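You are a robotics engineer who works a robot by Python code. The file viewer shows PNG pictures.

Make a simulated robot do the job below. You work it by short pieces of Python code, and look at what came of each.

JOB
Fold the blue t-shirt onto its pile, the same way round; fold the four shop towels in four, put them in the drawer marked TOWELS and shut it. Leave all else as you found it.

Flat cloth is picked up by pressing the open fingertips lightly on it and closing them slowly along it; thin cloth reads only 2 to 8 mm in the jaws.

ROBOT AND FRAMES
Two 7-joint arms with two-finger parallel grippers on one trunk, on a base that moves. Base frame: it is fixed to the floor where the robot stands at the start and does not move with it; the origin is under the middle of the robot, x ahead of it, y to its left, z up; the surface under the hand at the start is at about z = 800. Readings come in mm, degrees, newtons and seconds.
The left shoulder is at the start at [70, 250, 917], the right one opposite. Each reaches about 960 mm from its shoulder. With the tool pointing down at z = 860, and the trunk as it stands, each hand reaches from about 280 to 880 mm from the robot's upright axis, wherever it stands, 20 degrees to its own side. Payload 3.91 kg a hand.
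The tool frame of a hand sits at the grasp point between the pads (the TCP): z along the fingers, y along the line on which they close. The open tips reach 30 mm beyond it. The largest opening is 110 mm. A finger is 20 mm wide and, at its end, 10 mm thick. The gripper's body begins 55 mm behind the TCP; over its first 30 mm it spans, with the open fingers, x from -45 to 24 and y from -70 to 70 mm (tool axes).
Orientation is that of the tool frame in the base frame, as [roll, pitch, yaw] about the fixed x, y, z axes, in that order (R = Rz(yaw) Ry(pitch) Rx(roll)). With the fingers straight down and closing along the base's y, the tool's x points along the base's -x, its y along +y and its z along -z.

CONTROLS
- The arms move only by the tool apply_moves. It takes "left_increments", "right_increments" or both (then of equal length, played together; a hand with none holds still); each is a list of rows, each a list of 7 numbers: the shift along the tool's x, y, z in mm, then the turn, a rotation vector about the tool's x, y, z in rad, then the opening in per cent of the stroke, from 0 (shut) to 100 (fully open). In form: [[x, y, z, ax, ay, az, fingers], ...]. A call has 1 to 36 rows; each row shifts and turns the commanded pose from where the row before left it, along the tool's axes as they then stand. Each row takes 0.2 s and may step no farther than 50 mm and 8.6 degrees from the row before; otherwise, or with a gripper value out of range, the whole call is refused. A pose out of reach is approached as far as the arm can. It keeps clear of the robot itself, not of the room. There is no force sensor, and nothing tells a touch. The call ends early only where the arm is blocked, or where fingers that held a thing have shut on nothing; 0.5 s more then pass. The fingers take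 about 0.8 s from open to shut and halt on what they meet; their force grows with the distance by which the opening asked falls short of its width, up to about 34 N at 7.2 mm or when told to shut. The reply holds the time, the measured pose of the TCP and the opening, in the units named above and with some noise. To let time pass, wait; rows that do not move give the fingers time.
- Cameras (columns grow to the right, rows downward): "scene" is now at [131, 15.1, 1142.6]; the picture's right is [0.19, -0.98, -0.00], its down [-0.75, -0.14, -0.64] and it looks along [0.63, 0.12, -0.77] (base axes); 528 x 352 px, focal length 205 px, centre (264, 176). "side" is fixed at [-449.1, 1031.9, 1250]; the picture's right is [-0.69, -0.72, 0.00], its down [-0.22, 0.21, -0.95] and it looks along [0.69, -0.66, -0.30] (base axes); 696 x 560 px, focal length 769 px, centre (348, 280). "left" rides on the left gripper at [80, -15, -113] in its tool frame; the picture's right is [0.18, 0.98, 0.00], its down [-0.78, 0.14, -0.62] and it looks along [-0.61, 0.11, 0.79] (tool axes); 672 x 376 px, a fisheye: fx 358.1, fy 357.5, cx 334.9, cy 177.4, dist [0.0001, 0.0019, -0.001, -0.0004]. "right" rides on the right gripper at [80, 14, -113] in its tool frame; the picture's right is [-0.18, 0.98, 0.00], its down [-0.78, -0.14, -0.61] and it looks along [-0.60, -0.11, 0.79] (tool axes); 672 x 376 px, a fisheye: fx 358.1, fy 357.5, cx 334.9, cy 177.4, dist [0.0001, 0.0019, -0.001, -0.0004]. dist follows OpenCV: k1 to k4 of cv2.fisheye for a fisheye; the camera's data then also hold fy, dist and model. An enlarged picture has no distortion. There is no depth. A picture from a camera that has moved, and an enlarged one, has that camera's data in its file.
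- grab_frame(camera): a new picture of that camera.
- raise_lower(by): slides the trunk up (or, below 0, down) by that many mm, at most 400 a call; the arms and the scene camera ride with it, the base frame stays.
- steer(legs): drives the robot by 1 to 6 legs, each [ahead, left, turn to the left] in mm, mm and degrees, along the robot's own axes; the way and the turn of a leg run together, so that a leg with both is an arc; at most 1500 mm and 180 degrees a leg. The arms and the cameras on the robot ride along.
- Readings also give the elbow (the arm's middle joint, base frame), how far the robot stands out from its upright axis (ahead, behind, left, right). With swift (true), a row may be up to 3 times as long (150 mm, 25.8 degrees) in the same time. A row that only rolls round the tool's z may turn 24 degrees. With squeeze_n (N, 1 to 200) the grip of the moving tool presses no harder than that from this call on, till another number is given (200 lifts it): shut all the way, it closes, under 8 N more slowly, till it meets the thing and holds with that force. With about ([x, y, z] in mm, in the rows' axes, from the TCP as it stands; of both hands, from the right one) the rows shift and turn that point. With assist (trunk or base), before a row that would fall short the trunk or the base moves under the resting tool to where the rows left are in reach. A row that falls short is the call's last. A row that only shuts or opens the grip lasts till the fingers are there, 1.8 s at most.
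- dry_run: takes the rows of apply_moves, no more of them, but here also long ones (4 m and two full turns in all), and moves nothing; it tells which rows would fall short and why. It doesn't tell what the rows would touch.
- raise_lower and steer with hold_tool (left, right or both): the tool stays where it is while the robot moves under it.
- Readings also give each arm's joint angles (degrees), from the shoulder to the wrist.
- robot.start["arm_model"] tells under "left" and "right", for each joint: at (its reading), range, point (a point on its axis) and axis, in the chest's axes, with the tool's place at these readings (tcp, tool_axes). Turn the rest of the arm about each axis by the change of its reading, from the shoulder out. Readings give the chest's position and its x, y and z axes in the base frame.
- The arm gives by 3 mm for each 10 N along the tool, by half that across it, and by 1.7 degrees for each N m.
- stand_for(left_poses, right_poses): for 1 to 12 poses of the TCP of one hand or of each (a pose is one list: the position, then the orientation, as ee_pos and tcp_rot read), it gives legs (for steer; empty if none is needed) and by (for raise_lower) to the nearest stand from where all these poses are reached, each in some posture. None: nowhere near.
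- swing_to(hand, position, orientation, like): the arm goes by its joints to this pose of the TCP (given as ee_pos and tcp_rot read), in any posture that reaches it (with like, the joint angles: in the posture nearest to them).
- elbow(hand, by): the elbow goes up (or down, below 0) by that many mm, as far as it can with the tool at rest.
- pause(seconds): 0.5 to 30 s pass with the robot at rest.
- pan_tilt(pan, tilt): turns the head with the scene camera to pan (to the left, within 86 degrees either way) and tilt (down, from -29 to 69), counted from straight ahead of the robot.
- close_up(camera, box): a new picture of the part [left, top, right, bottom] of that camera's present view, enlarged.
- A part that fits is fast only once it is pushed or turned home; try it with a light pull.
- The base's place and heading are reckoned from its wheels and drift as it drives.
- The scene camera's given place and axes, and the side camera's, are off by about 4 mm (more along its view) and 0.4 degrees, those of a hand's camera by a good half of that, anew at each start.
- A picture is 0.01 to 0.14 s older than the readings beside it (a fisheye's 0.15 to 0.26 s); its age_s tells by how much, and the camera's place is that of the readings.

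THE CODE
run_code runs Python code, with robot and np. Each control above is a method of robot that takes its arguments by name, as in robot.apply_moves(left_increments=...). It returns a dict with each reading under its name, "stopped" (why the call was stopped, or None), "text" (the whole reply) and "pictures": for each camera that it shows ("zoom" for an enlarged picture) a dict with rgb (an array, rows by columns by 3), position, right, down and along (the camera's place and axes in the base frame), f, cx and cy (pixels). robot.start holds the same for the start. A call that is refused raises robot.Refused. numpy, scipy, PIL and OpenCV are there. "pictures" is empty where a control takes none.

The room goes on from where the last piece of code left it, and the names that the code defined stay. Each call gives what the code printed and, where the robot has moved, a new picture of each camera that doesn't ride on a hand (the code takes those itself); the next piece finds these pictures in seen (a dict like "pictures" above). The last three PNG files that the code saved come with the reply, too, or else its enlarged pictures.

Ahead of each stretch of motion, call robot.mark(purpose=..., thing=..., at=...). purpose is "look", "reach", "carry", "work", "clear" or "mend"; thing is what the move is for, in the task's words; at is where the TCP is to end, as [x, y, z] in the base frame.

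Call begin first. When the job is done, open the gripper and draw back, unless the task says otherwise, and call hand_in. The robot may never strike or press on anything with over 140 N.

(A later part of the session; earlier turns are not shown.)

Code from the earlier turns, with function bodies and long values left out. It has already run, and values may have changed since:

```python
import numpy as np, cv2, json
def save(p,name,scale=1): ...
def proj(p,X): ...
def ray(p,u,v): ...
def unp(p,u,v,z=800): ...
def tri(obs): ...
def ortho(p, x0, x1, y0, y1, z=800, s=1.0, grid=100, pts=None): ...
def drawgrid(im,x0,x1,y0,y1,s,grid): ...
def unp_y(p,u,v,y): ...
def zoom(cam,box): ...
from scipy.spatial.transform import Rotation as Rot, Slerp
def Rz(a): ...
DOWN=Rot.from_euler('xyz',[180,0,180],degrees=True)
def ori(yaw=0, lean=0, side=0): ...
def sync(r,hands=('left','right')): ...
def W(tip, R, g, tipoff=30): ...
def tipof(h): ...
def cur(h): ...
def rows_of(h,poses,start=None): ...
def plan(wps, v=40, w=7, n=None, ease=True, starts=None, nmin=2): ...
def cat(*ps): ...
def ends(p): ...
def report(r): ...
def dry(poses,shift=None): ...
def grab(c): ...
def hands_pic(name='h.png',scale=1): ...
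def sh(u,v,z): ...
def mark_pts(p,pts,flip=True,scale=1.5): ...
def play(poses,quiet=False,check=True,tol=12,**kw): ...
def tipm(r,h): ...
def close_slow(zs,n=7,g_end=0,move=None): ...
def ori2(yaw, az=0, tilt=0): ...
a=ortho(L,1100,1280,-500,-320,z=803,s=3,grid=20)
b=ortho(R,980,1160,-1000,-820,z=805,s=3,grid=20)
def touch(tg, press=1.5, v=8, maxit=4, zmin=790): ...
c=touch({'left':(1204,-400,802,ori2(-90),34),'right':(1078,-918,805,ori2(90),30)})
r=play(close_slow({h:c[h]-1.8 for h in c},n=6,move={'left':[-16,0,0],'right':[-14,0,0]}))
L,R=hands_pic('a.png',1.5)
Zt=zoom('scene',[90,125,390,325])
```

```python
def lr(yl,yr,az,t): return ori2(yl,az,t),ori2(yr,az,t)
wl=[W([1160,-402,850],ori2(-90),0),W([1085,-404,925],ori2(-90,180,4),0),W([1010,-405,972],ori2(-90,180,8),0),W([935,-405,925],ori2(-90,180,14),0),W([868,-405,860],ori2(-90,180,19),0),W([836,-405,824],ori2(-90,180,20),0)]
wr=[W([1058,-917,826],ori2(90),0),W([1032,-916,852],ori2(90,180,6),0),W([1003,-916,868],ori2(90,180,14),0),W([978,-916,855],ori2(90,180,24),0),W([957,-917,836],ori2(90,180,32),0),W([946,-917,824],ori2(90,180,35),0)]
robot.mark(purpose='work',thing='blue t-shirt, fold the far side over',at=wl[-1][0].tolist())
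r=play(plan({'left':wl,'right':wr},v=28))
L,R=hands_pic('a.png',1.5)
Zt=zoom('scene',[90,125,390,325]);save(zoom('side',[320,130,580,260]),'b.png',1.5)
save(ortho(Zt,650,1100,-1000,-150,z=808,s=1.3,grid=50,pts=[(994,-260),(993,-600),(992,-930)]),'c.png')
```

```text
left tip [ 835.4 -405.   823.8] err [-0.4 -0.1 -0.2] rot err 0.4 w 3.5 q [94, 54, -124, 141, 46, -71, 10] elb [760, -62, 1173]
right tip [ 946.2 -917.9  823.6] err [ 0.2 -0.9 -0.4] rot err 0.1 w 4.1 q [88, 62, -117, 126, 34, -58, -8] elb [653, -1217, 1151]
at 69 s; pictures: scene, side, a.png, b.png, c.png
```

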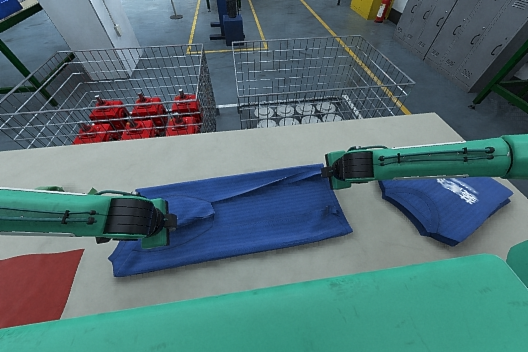

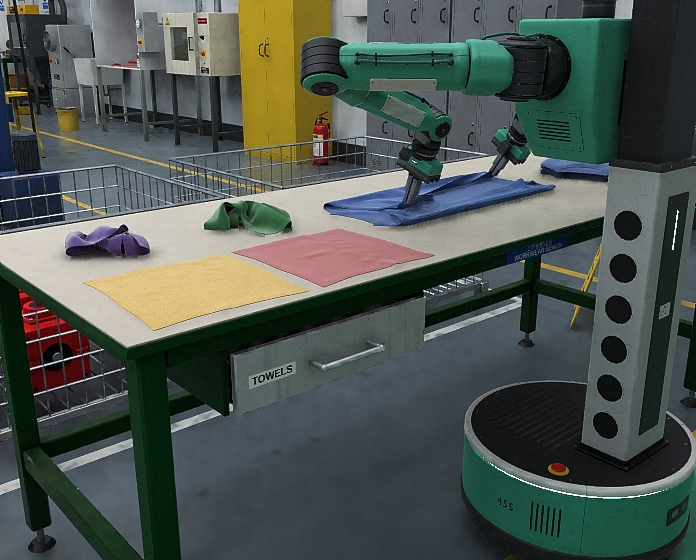

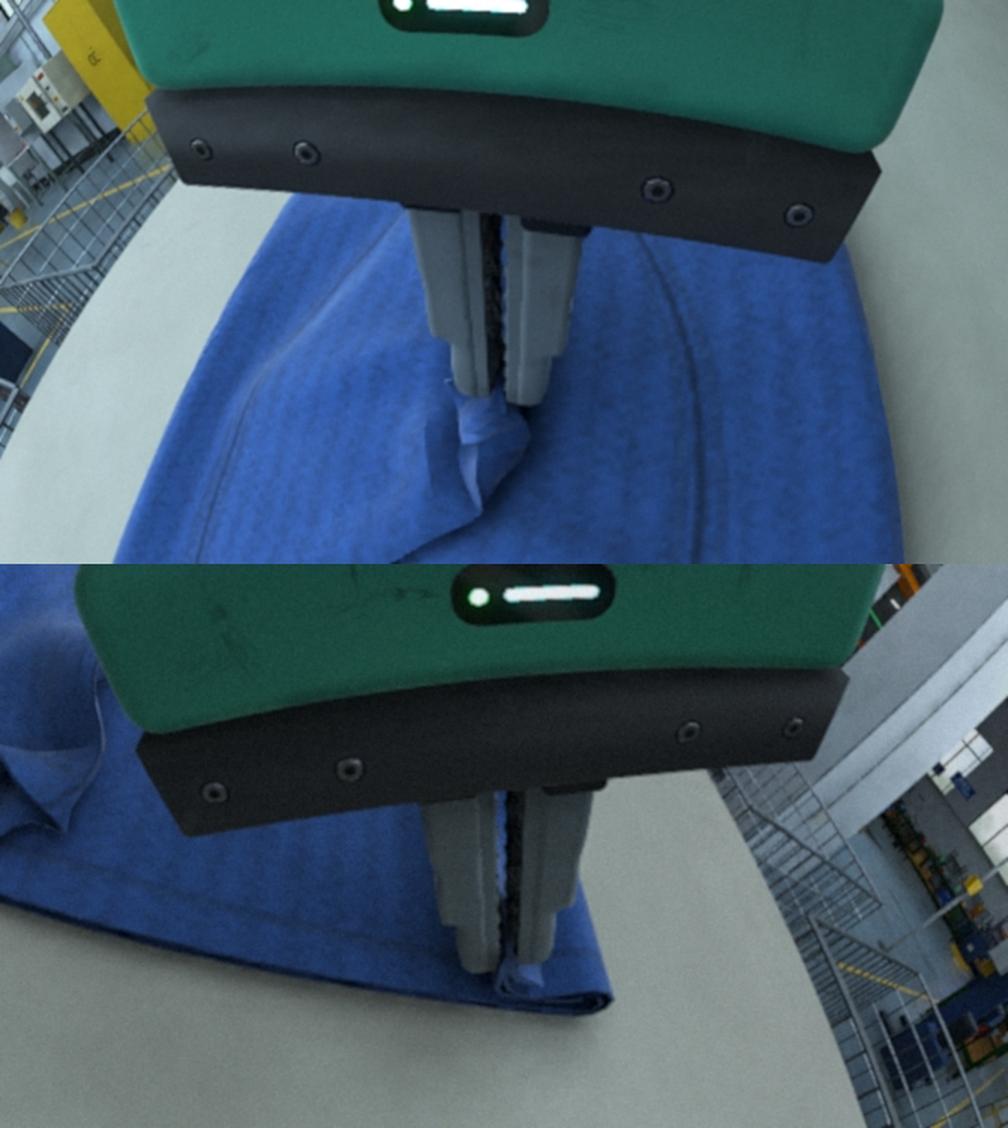

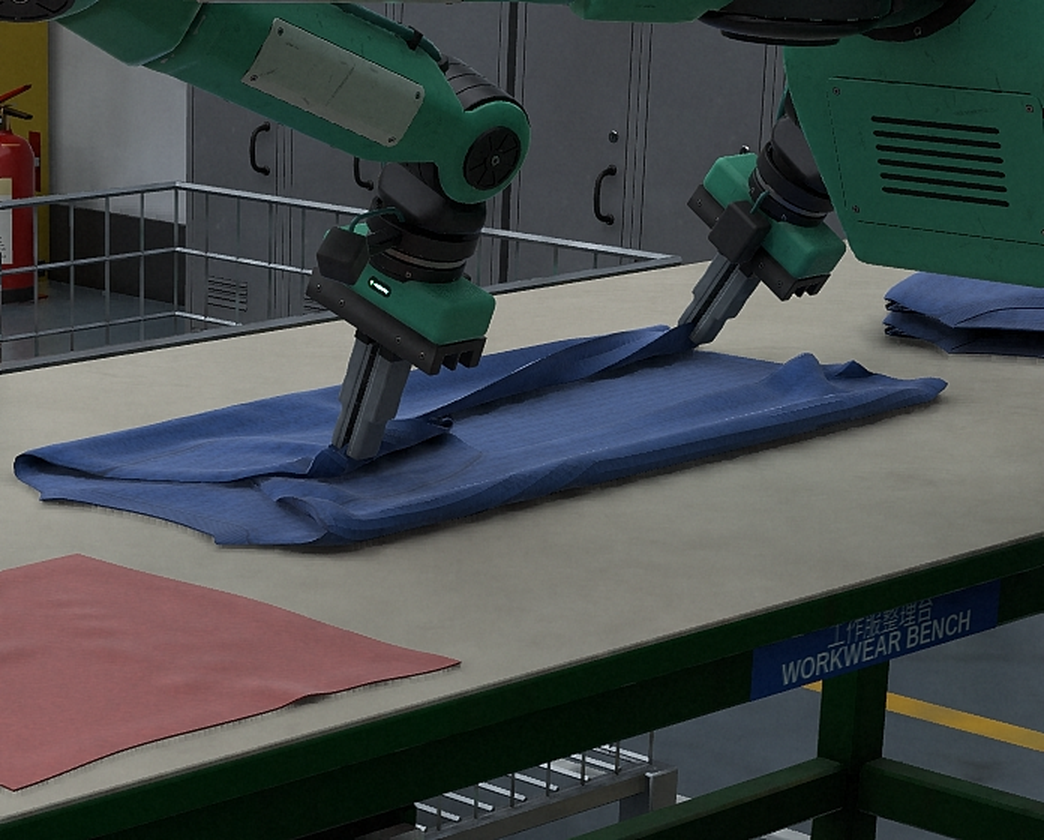

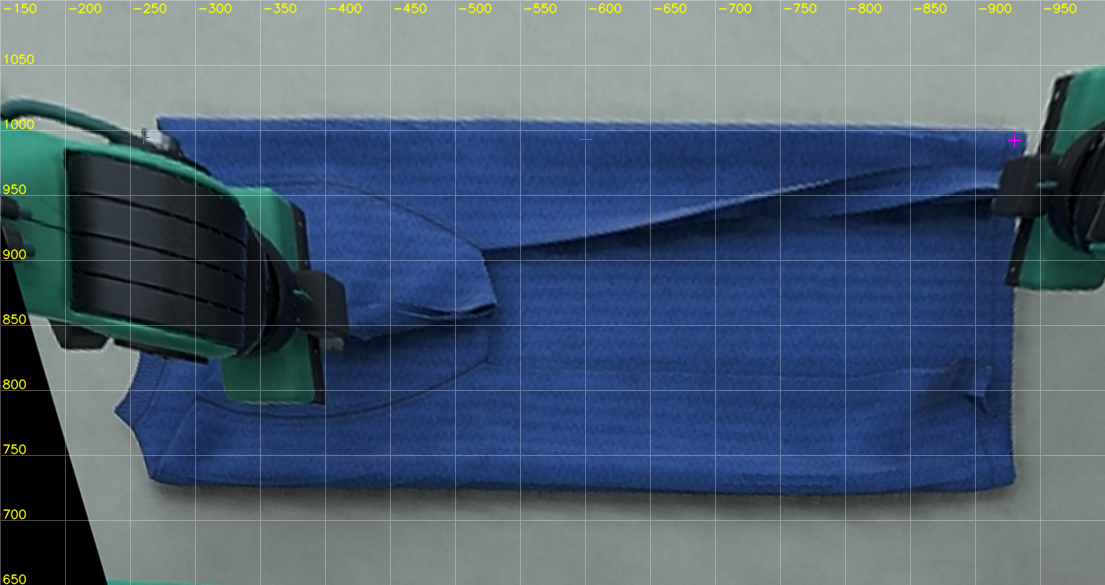

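```python
robot.mark(purpose='clear',thing='blue t-shirt, far flap',at=[760,-410,880])
a=plan({'left':[W([824,-405,820],ori2(-90,180,14),0)],'right':[W([934,-917,821],ori2(90,180,26),0)]},n=2,ease=False)
b=plan({'left':[W([814,-405,817],ori2(-90,180,4),22)],'right':[W([924,-917,818],ori2(90,180,8),22)]},n=3,ease=False,starts=ends(a))
c=plan({'left':[W([772,-405,816],ori2(-90,180,-3),22),W([757,-412,850],ori2(-90,180,-6),22)],'right':[W([876,-917,816],ori2(90,180,0),22),W([862,-917,850],ori2(90),22)]},v=12,starts=ends(b))
r=play(cat(a,b,c))
L,R=hands_pic('a.png',1.5)
Zt=zoom('scene',[90,125,390,325]);save(zoom('side',[320,130,580,260]),'b.png',1.5)
save(ortho(Zt,650,1100,-1000,-150,z=808,s=1.3,grid=50,pts=[(994,-260),(993,-600),(992,-930)]),'c.png')
```

```text
left tip [ 756.2 -412.5  849.6] err [-0.7 -0.6 -0.4] rot err 0.1 w 22.4 q [99, 54, -121, 140, 81, -71, -1] elb [761, -64, 1195]
right tip [ 862.2 -917.8  849.5] err [ 0.3 -0.7 -0.5] rot err 0.2 w 22.1 q [99, 60, -117, 122, 83, -71, -30] elb [666, -1209, 1192]
at 72 s; pictures: scene, side, a.png, b.png, c.png
```

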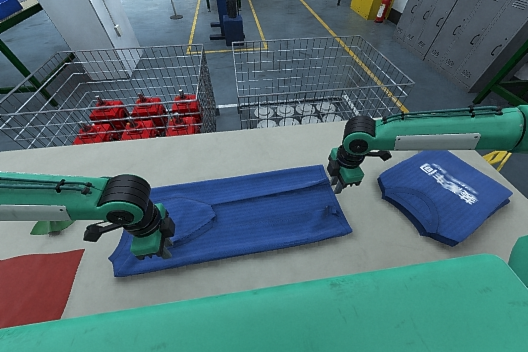

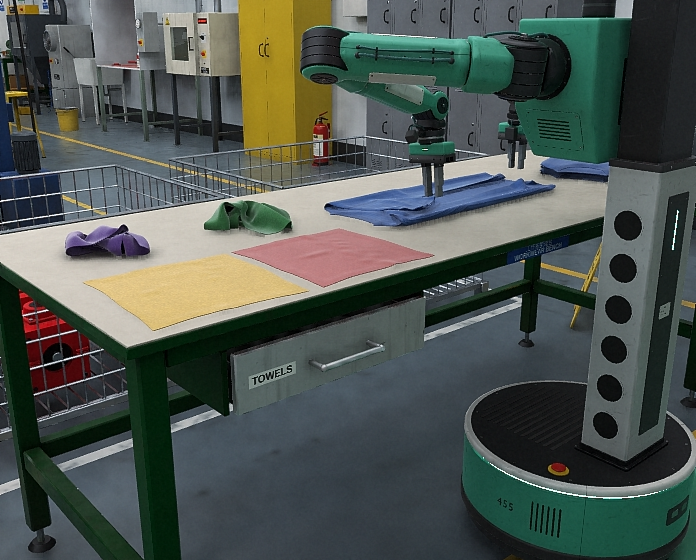

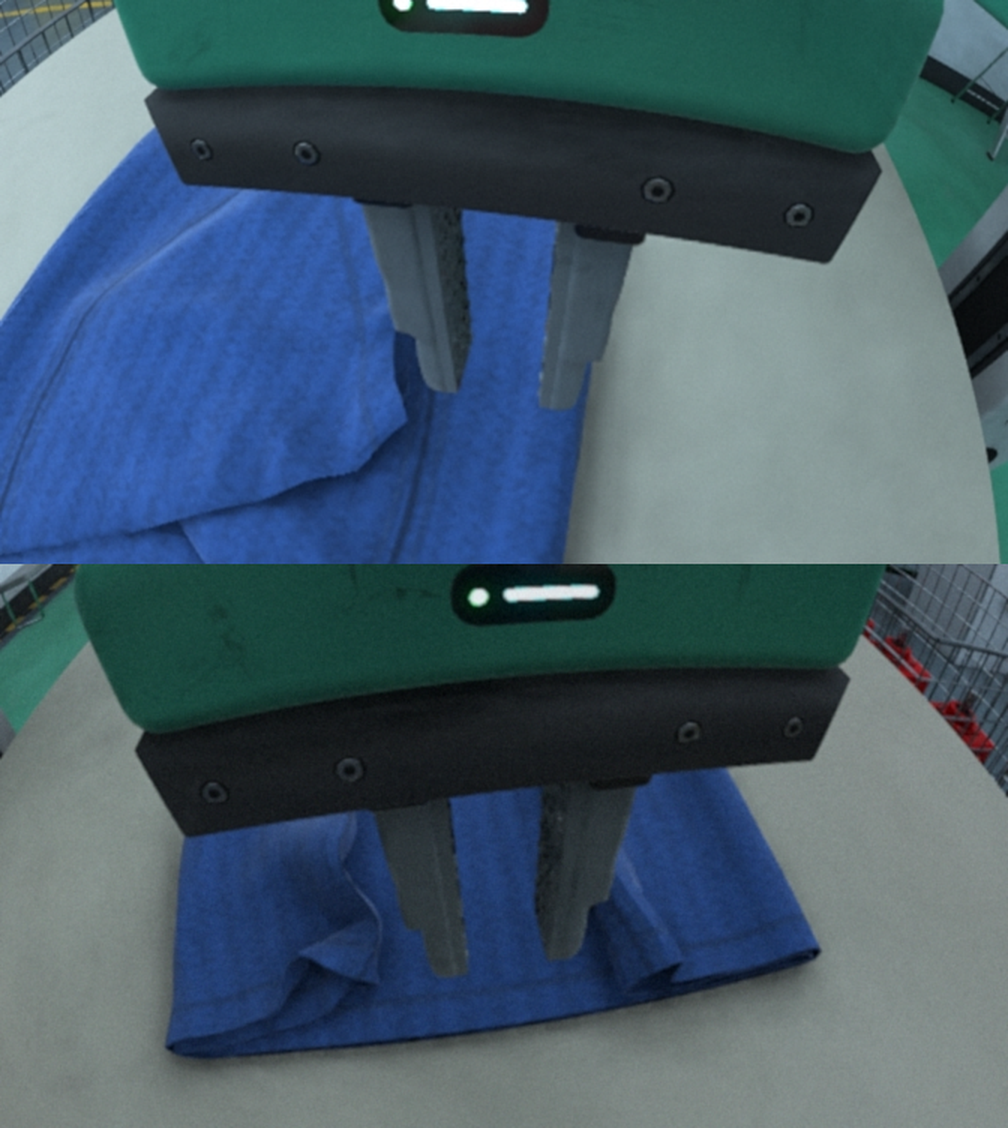

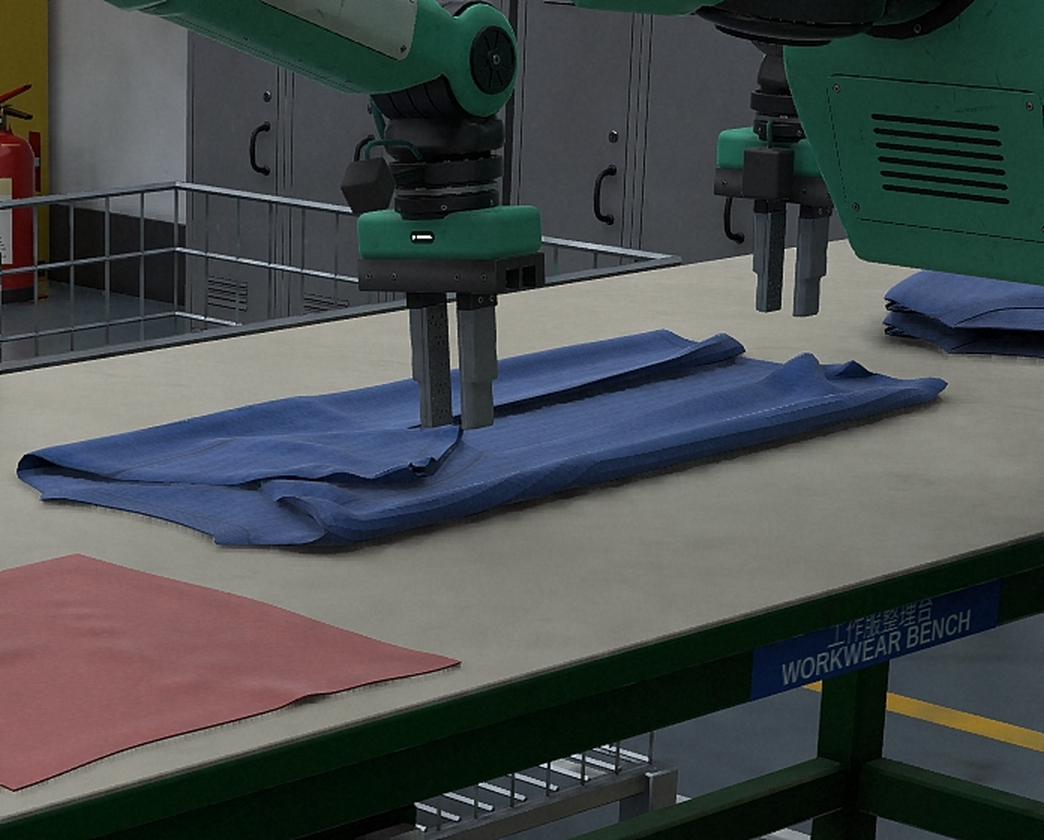

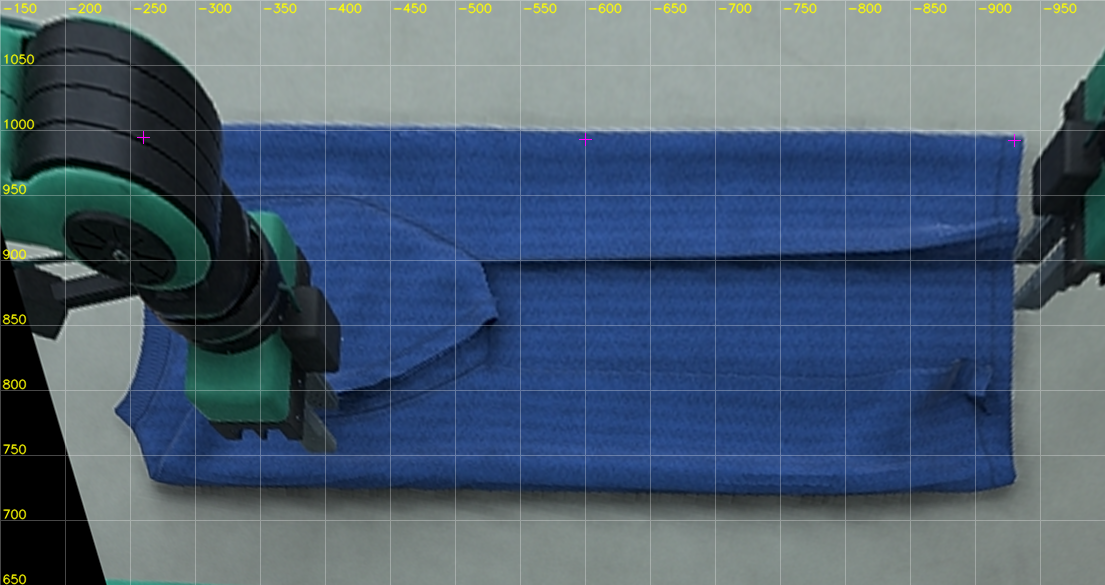

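```python
def pose6(w): return [float(x) for x in w[0]]+[float(x) for x in w[1].as_euler('xyz',degrees=True)]
Ls=W([747,-905,806],ori2(0),40);Rs=W([972,-907,808],ori2(180),40)
Le=W([752,-305,830],ori2(0,90,25),0);Re=W([977,-305,830],ori2(180,90,25),0)
La=W([750,-590,1100],ori2(0,90,10),0);Ra=W([975,-590,1100],ori2(180,90,10),0)
print(robot.stand_for(left_poses=[pose6(Ls),pose6(La)],right_poses=[pose6(Rs),pose6(Ra)])['text'])
print(robot.stand_for(left_poses=[pose6(Le),pose6(La)],right_poses=[pose6(Re),pose6(Ra)])['text'])
print(robot.stand_for(left_poses=[pose6(Le),pose6(La),pose6(Ls)],right_poses=[pose6(Re),pose6(Ra),pose6(Rs)])['text'])
for s in ([0,0,0],[-10,-100,0],[-30,-160,0],[-60,-200,0]):
    print(s)
    Lm=W([760,-650,860],ori2(-45),40);Rm=W([930,-910,860],ori2(135),40)
    dry({'left':[Lm,Ls,La],'right':[Rm,Rs,Ra]},shift=s)
```

```text
legs: []
by: 0.0
legs: [[0.0, 300.0, 0.0]]
by: 0.0
legs: None
by: None
[0, 0, 0]
every row is in reach
[-10, -100, 0]
every row is in reach
[-30, -160, 0]
every row is in reach
[-60, -200, 0]
right hand would fall short: row 3 (row 3: joint 2 at its end (1 is at the shoulder); short by 54.0 mm and 1.0 degrees; no clear posture reaches the last pose from here; it does with the base 71.0 mm ahead and 71.0 to the left; it does with the tool turned by [30.0, 0.0, 0.0] degrees about the base axes; with assist the robot looks for a place from which the rows are in reach)
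at 72 s; pictures: scene, side
```

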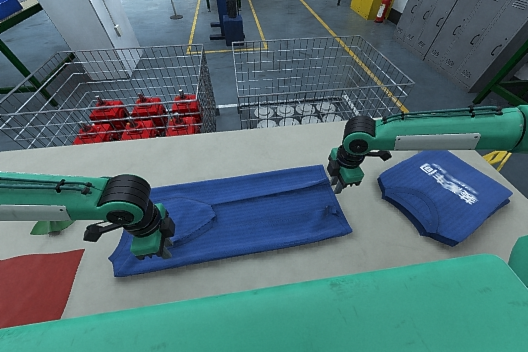

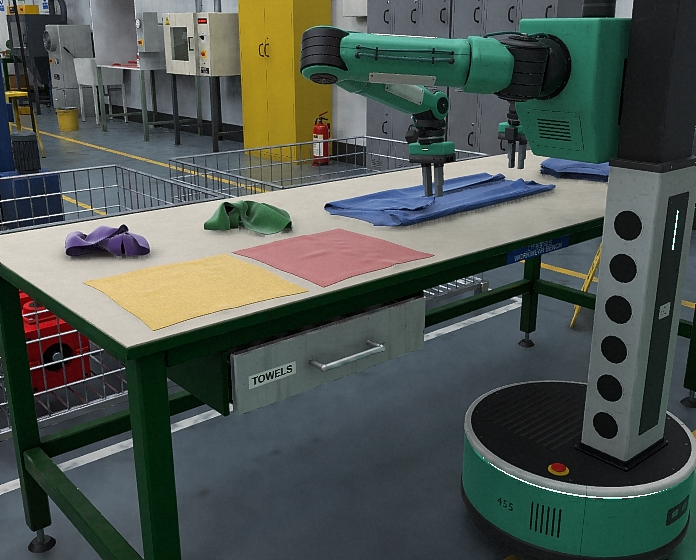

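```python
robot.mark(purpose='reach',thing='blue t-shirt, hem',at=[747,-905,838])
a=plan({'left':[W([760,-650,865],ori2(-45),34),W([749,-880,850],ori2(-3),40),W([747,-903,828],ori2(0),40)],
        'right':[W([925,-912,862],ori2(135),34),W([968,-908,850],ori2(177),40),W([972,-907,830],ori2(180),40)]},v=42)
r=play(a)
L,R=hands_pic('a.png',1.5)
a=ortho(L,680,860,-1000,-820,z=806,s=3,grid=20);b=ortho(R,880,1060,-1000,-820,z=809,s=3,grid=20)
save(np.hstack([a,b]),'b.png')
```

```text
left tip [ 746.4 -903.6  827.8] err [-0.6 -0.6 -0.2] rot err 0.1 w 39.7 q [85, -23, -104, 83, 87, -78, 110] elb [844, -554, 1130]
right tip [ 972.8 -906.6  829.2] err [ 0.8  0.5 -0.8] rot err 0.1 w 39.2 q [96, 48, -116, 102, 89, -69, -129] elb [736, -1158, 1188]
at 76 s; pictures: scene, side, a.png, b.png
```

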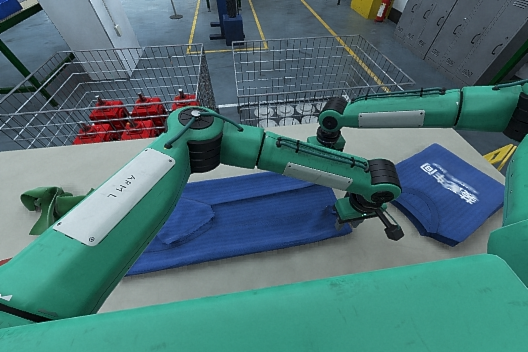

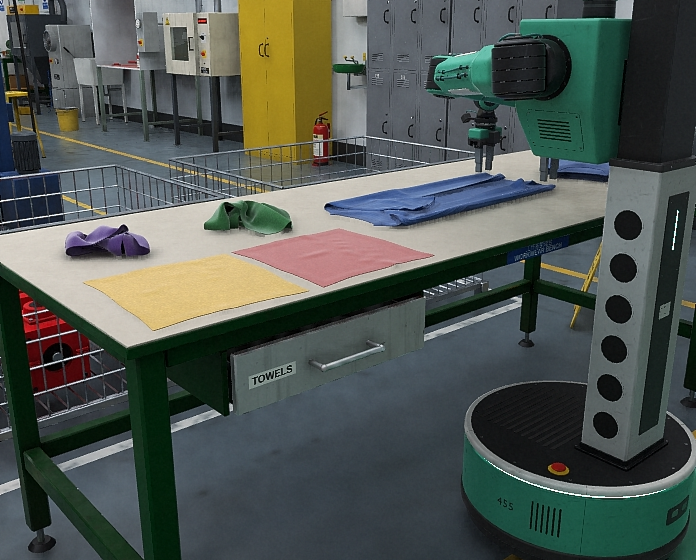

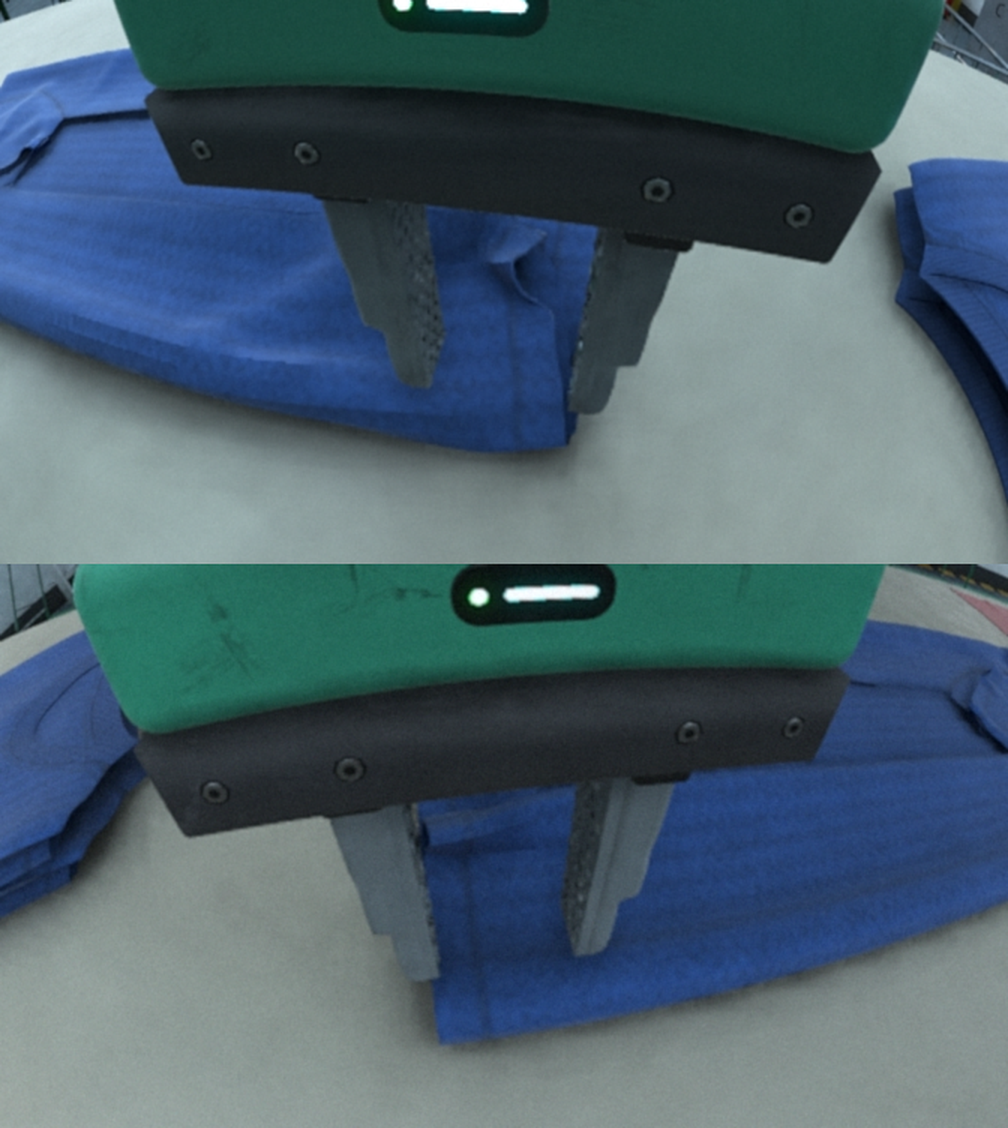

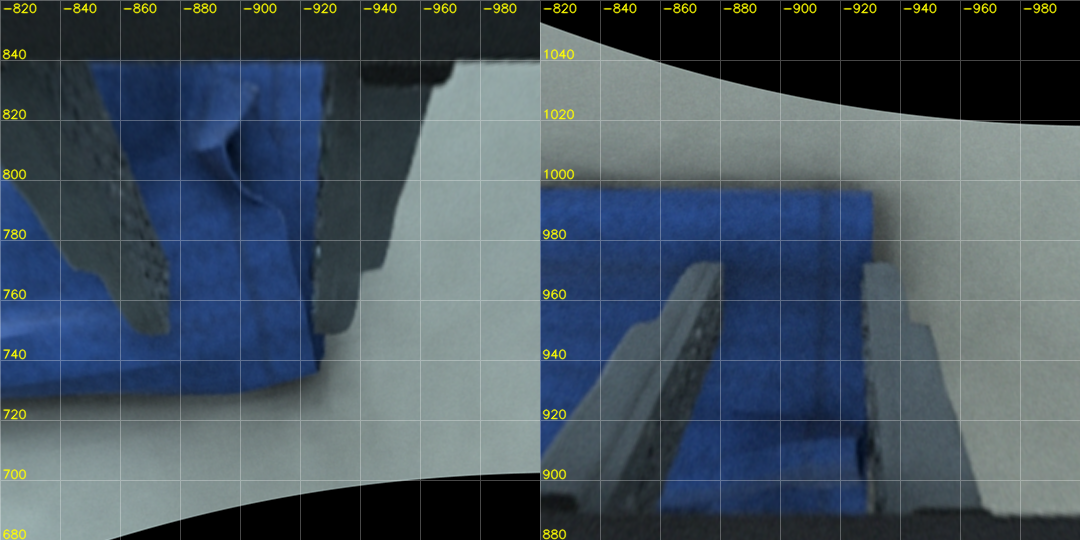

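```python
c=touch({'left':(755,-897,804.5,ori2(0),40),'right':(974,-900,807.5,ori2(180),40)},v=10)
print(c)
robot.mark(purpose='work',thing='blue t-shirt, pinch the hem',at=[755,-881,835])
r=play(close_slow({h:c[h]-1.8 for h in c},n=7,move={'left':[0,17,0],'right':[0,17,0]}))
L,R=hands_pic('a.png',1.5)
```

```text
left tip [ 753.8 -897.9  803.8] err [-1.2 -0.8  0.8] rot err 0.1 w 39.7 q [84, -22, -106, 82, 86, -75, 109] elb [845, -550, 1121]
right tip [ 974.9 -899.7  808.6] err [0.8 0.4 2.6] rot err 0.2 w 39.2 q [94, 46, -116, 101, 88, -67, -128] elb [745, -1151, 1177]
{'left': np.float64(803.8000456926013), 'right': np.float64(808.6002284625893)}
left tip [ 754.2 -881.9  803.2] err [-0.7 -1.8  1.2] rot err 0.2 w 2.2 q [84, -20, -106, 85, 85, -75, 110] elb [853, -536, 1120]
right tip [ 974.8 -883.   809. ] err [0.8 0.2 2.2] rot err 0.3 w 7.6 q [95, 44, -117, 101, 88, -66, -126] elb [755, -1141, 1180]
at 79 s; pictures: scene, side, a.png
```

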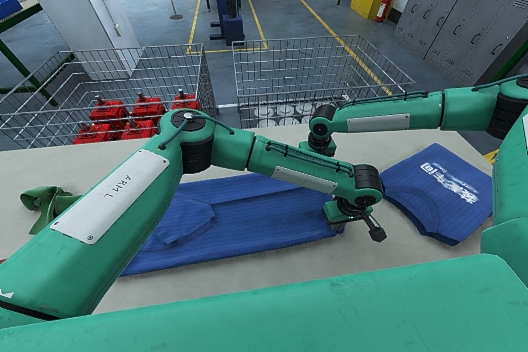

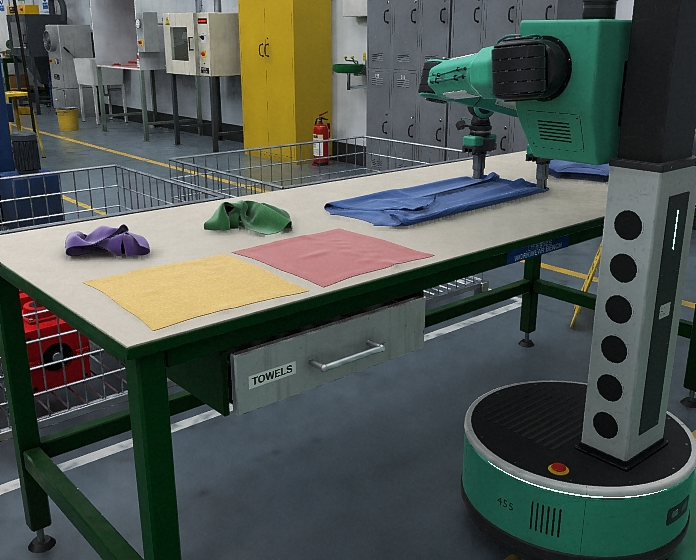

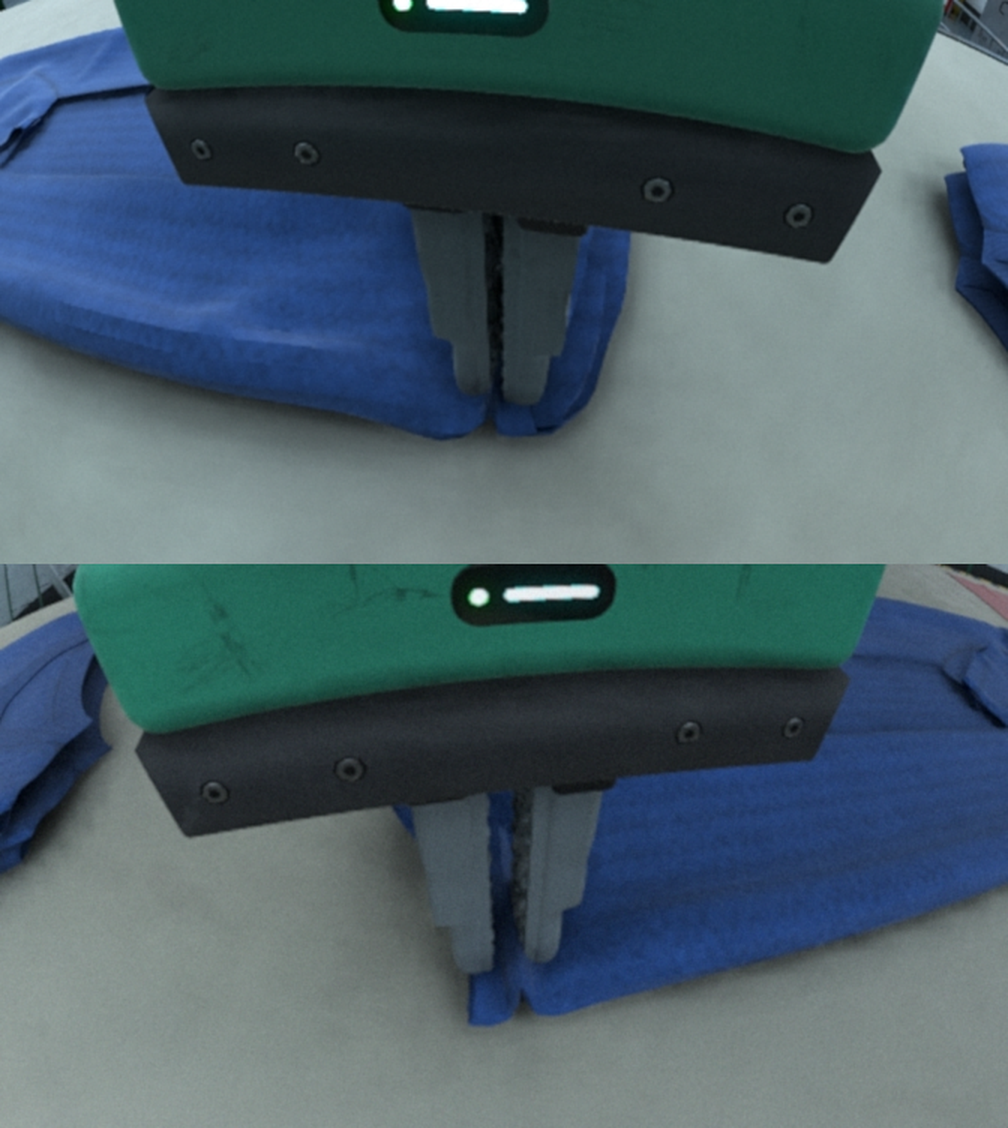

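```python
robot.mark(purpose='work',thing='blue t-shirt, fold the hem up to the shoulders',at=[757,-600,1110])
a=plan({'left':[W([756,-860,845],ori2(0),0),W([757,-800,905],ori2(0),0)],'right':[W([974,-861,848],ori2(180),0),W([975,-801,907],ori2(180),0)]},v=28)
r=play(a)
L,R=hands_pic('a.png',1.5)
save(zoom('side',[400,110,600,230]),'b.png',1.5)
```

```text
left tip [ 757.  -800.7  905.1] err [ 0.2 -0.7  0.1] rot err 0.3 w 2.2 q [93, -8, -98, 103, 91, -81, 114] elb [884, -457, 1185]
right tip [ 975.9 -801.   906.7] err [ 1.   0.1 -0.3] rot err 0.2 w 7.3 q [101, 37, -110, 104, 95, -75, -118] elb [783, -1102, 1226]
at 81 s; pictures: scene, side, a.png, b.png
```

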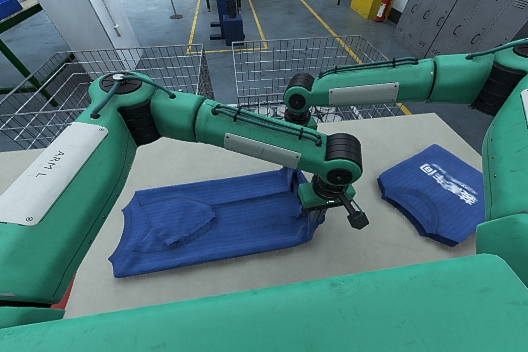

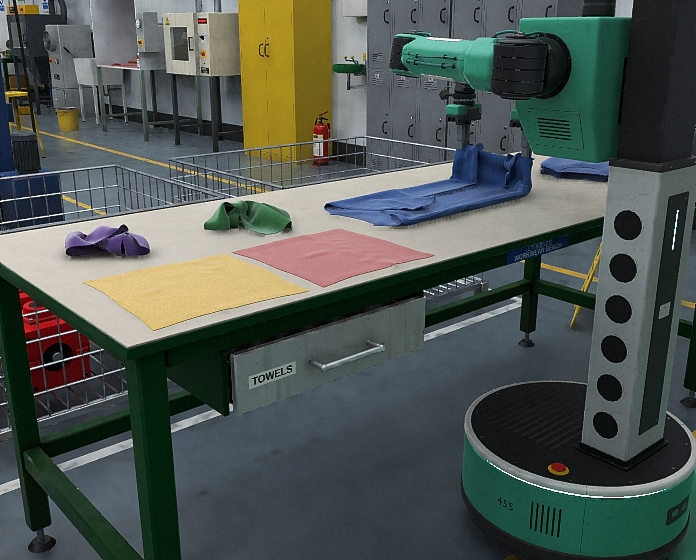

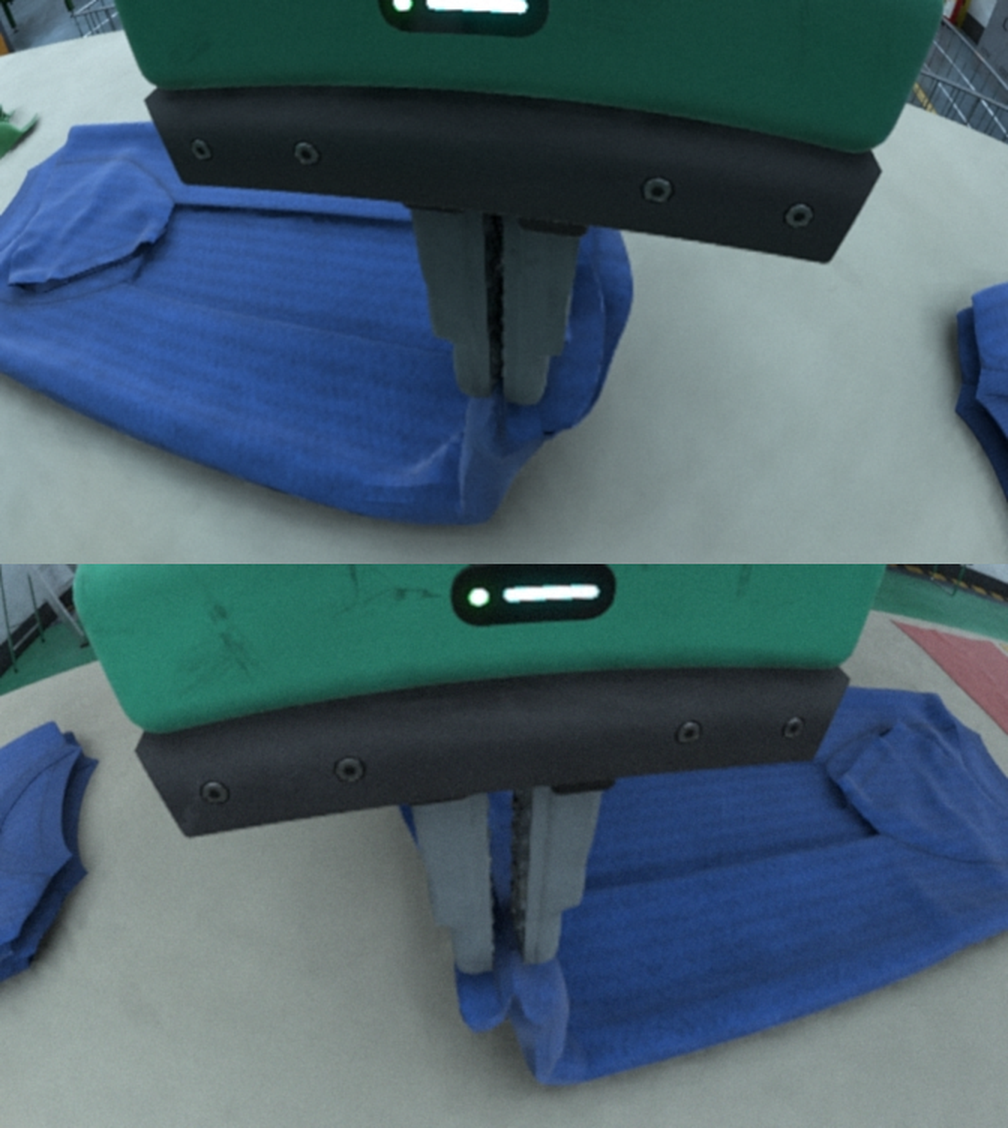

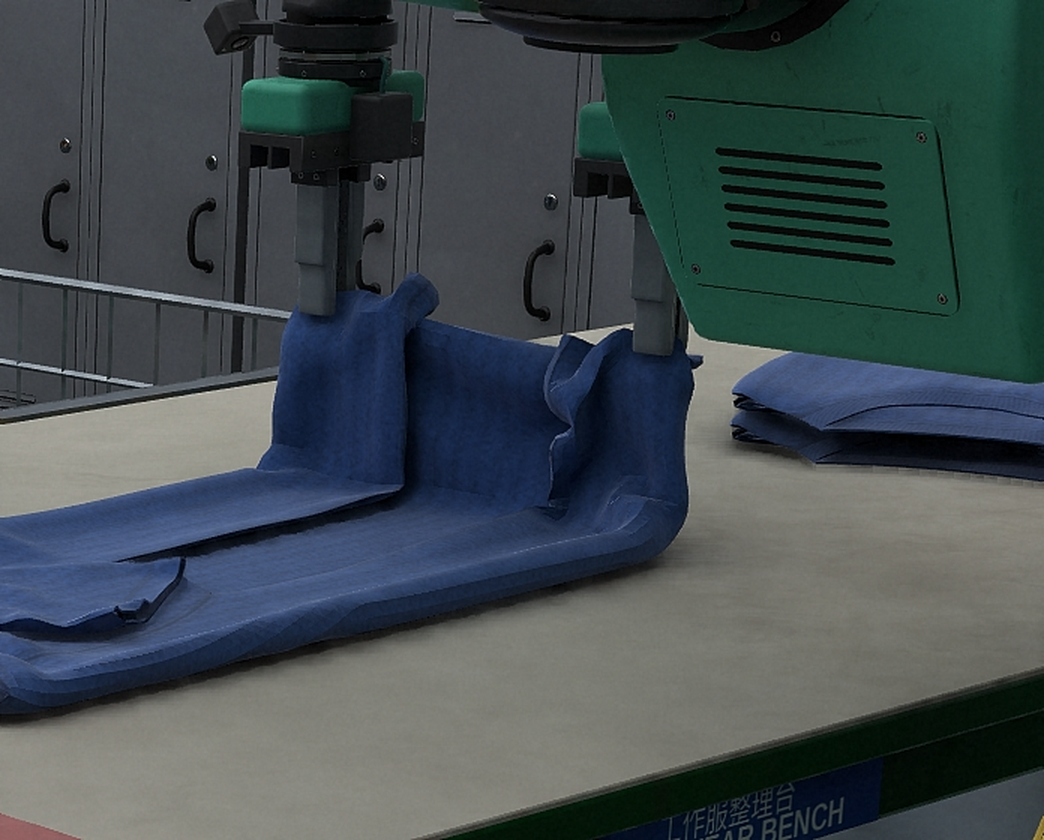

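```python
a=plan({'left':[W([758,-680,1020],ori2(0),0),W([759,-595,1088],ori2(0,90,5),0)],'right':[W([976,-680,1022],ori2(180),0),W([977,-595,1090],ori2(180,90,5),0)]},v=35)
r=play(a)
r=robot.steer(legs=[[-15,230,0]],hold_tool='both');report(r);print(r['robot x, y, heading'],r['chest position'])
sync(r)
wl=[W([760,-500,1010],ori2(0,90,12),0),W([761,-400,910],ori2(0,90,20),0),W([762,-335,845],ori2(0,90,25),0)]
wr=[W([978,-500,1012],ori2(180,90,12),0),W([979,-400,912],ori2(180,90,20),0),W([980,-335,847],ori2(180,90,25),0)]
pp=plan({'left':wl,'right':wr},v=32);dry(pp)
save(zoom('side',[320,50,600,260]),'b.png',1.5)
Zt=zoom('scene',[150,125,450,325]);
save(ortho(Zt,650,1100,-800,-150,z=808,s=1.3,grid=50,pts=[(785,-238),(731,-266),(936,-238)]),'c.png')
```

```text
left tip [ 759.2 -595.8 1087.3] err [ 0.3 -0.9 -0.7] rot err 0.4 w 2.2 q [106, 26, -78, 129, 111, -90, 109] elb [856, -224, 1269]
right tip [ 977.7 -595.1 1089.5] err [ 0.8 -0.2 -0.5] rot err 0.3 w 7.3 q [114, 8, -99, 85, 112, -91, -109] elb [832, -919, 1324]
left tip [ 758.7 -601.6 1088. ] err [-0.2 -6.6  0. ] rot err 0.2 w 2.2 q [107, -8, -83, 98, 106, -88, 110] elb [863, -227, 1287]
right tip [ 977.3 -600.2 1089.4] err [ 0.4 -5.3 -0.6] rot err 0.2 w 7.3 q [116, 37, -103, 99, 108, -94, -124] elb [753, -878, 1304]
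[407.2, -384.9, -2.7] [413.0, -384.1, 1166.1]
every row is in reach
at 90 s; pictures: scene, side, b.png, c.png
```

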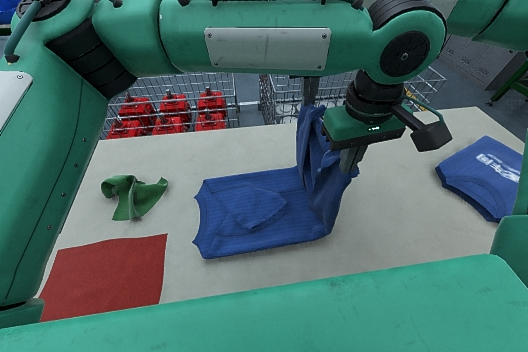

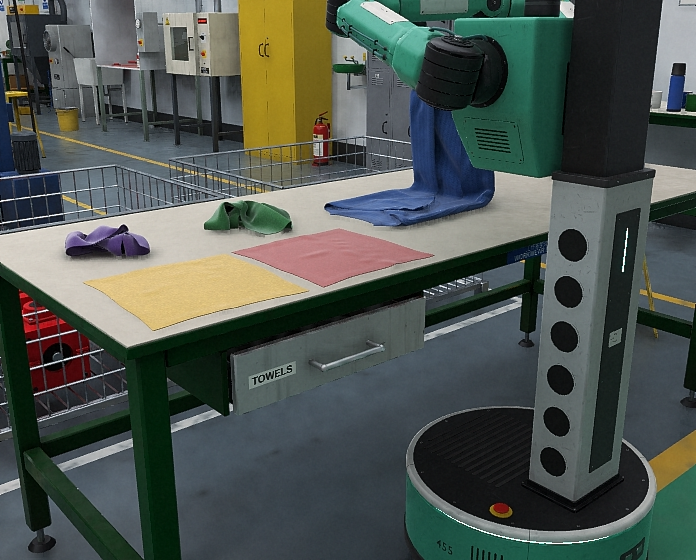

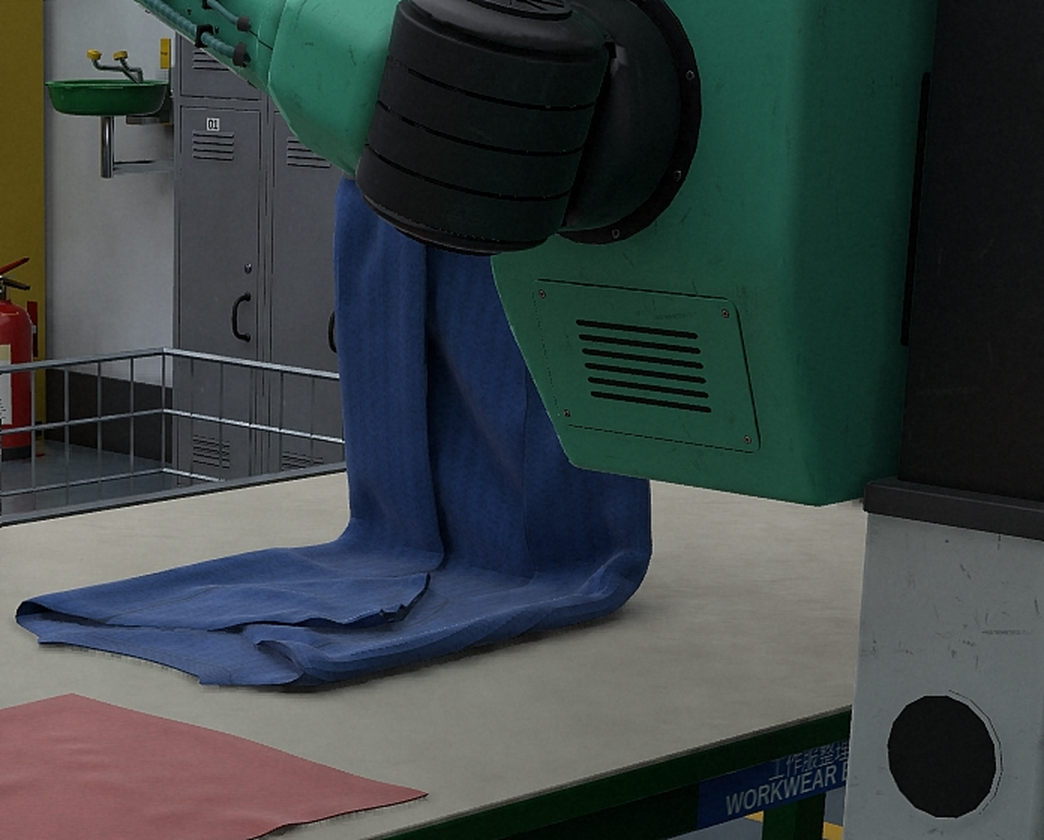

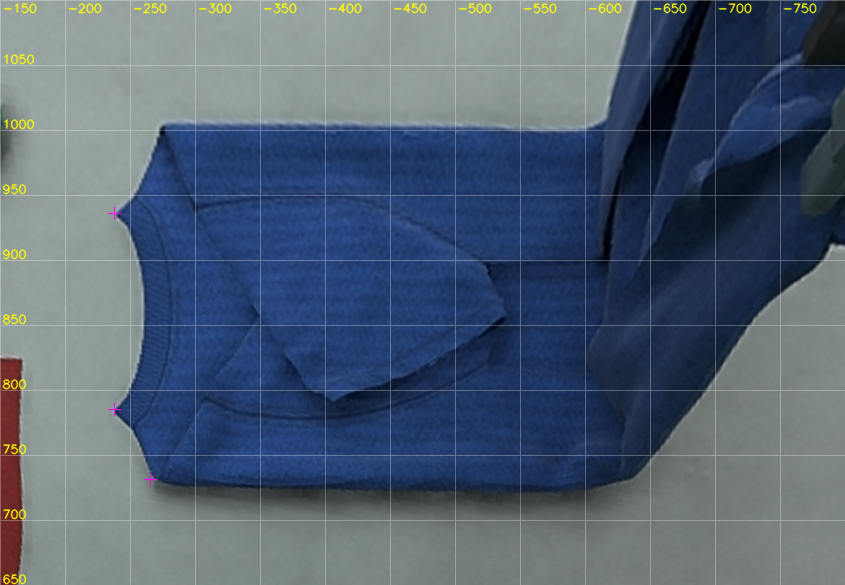

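```python
wl[-1]=W([762,-332,836],ori2(0,90,25),0);wr[-1]=W([980,-332,838],ori2(180,90,25),0)
robot.mark(purpose='work',thing='blue t-shirt, fold the hem up to the shoulders',at=wl[-1][0].tolist())
r=play(plan({'left':wl,'right':wr},v=32))
save(zoom('side',[300,130,540,260]),'b.png',1.5)
Zt=zoom('scene',[150,125,400,292]);
save(ortho(Zt,650,1100,-800,-150,z=815,s=1.5,grid=50),'c.png')
L,R=hands_pic('a.png',1.5)
```

```text
left tip [ 762.1 -330.2  835.4] err [ 0.   1.7 -0.6] rot err 0.2 w 2.2 q [78, 46, -105, 138, 63, -57, 99] elb [788, 125, 1102]
right tip [ 979.3 -330.5  837.6] err [-0.8  1.5 -0.4] rot err 0.3 w 7.0 q [93, -11, -116, 69, 96, -91, -105] elb [859, -561, 1180]
at 94 s; pictures: scene, side, b.png, c.png, a.png
```

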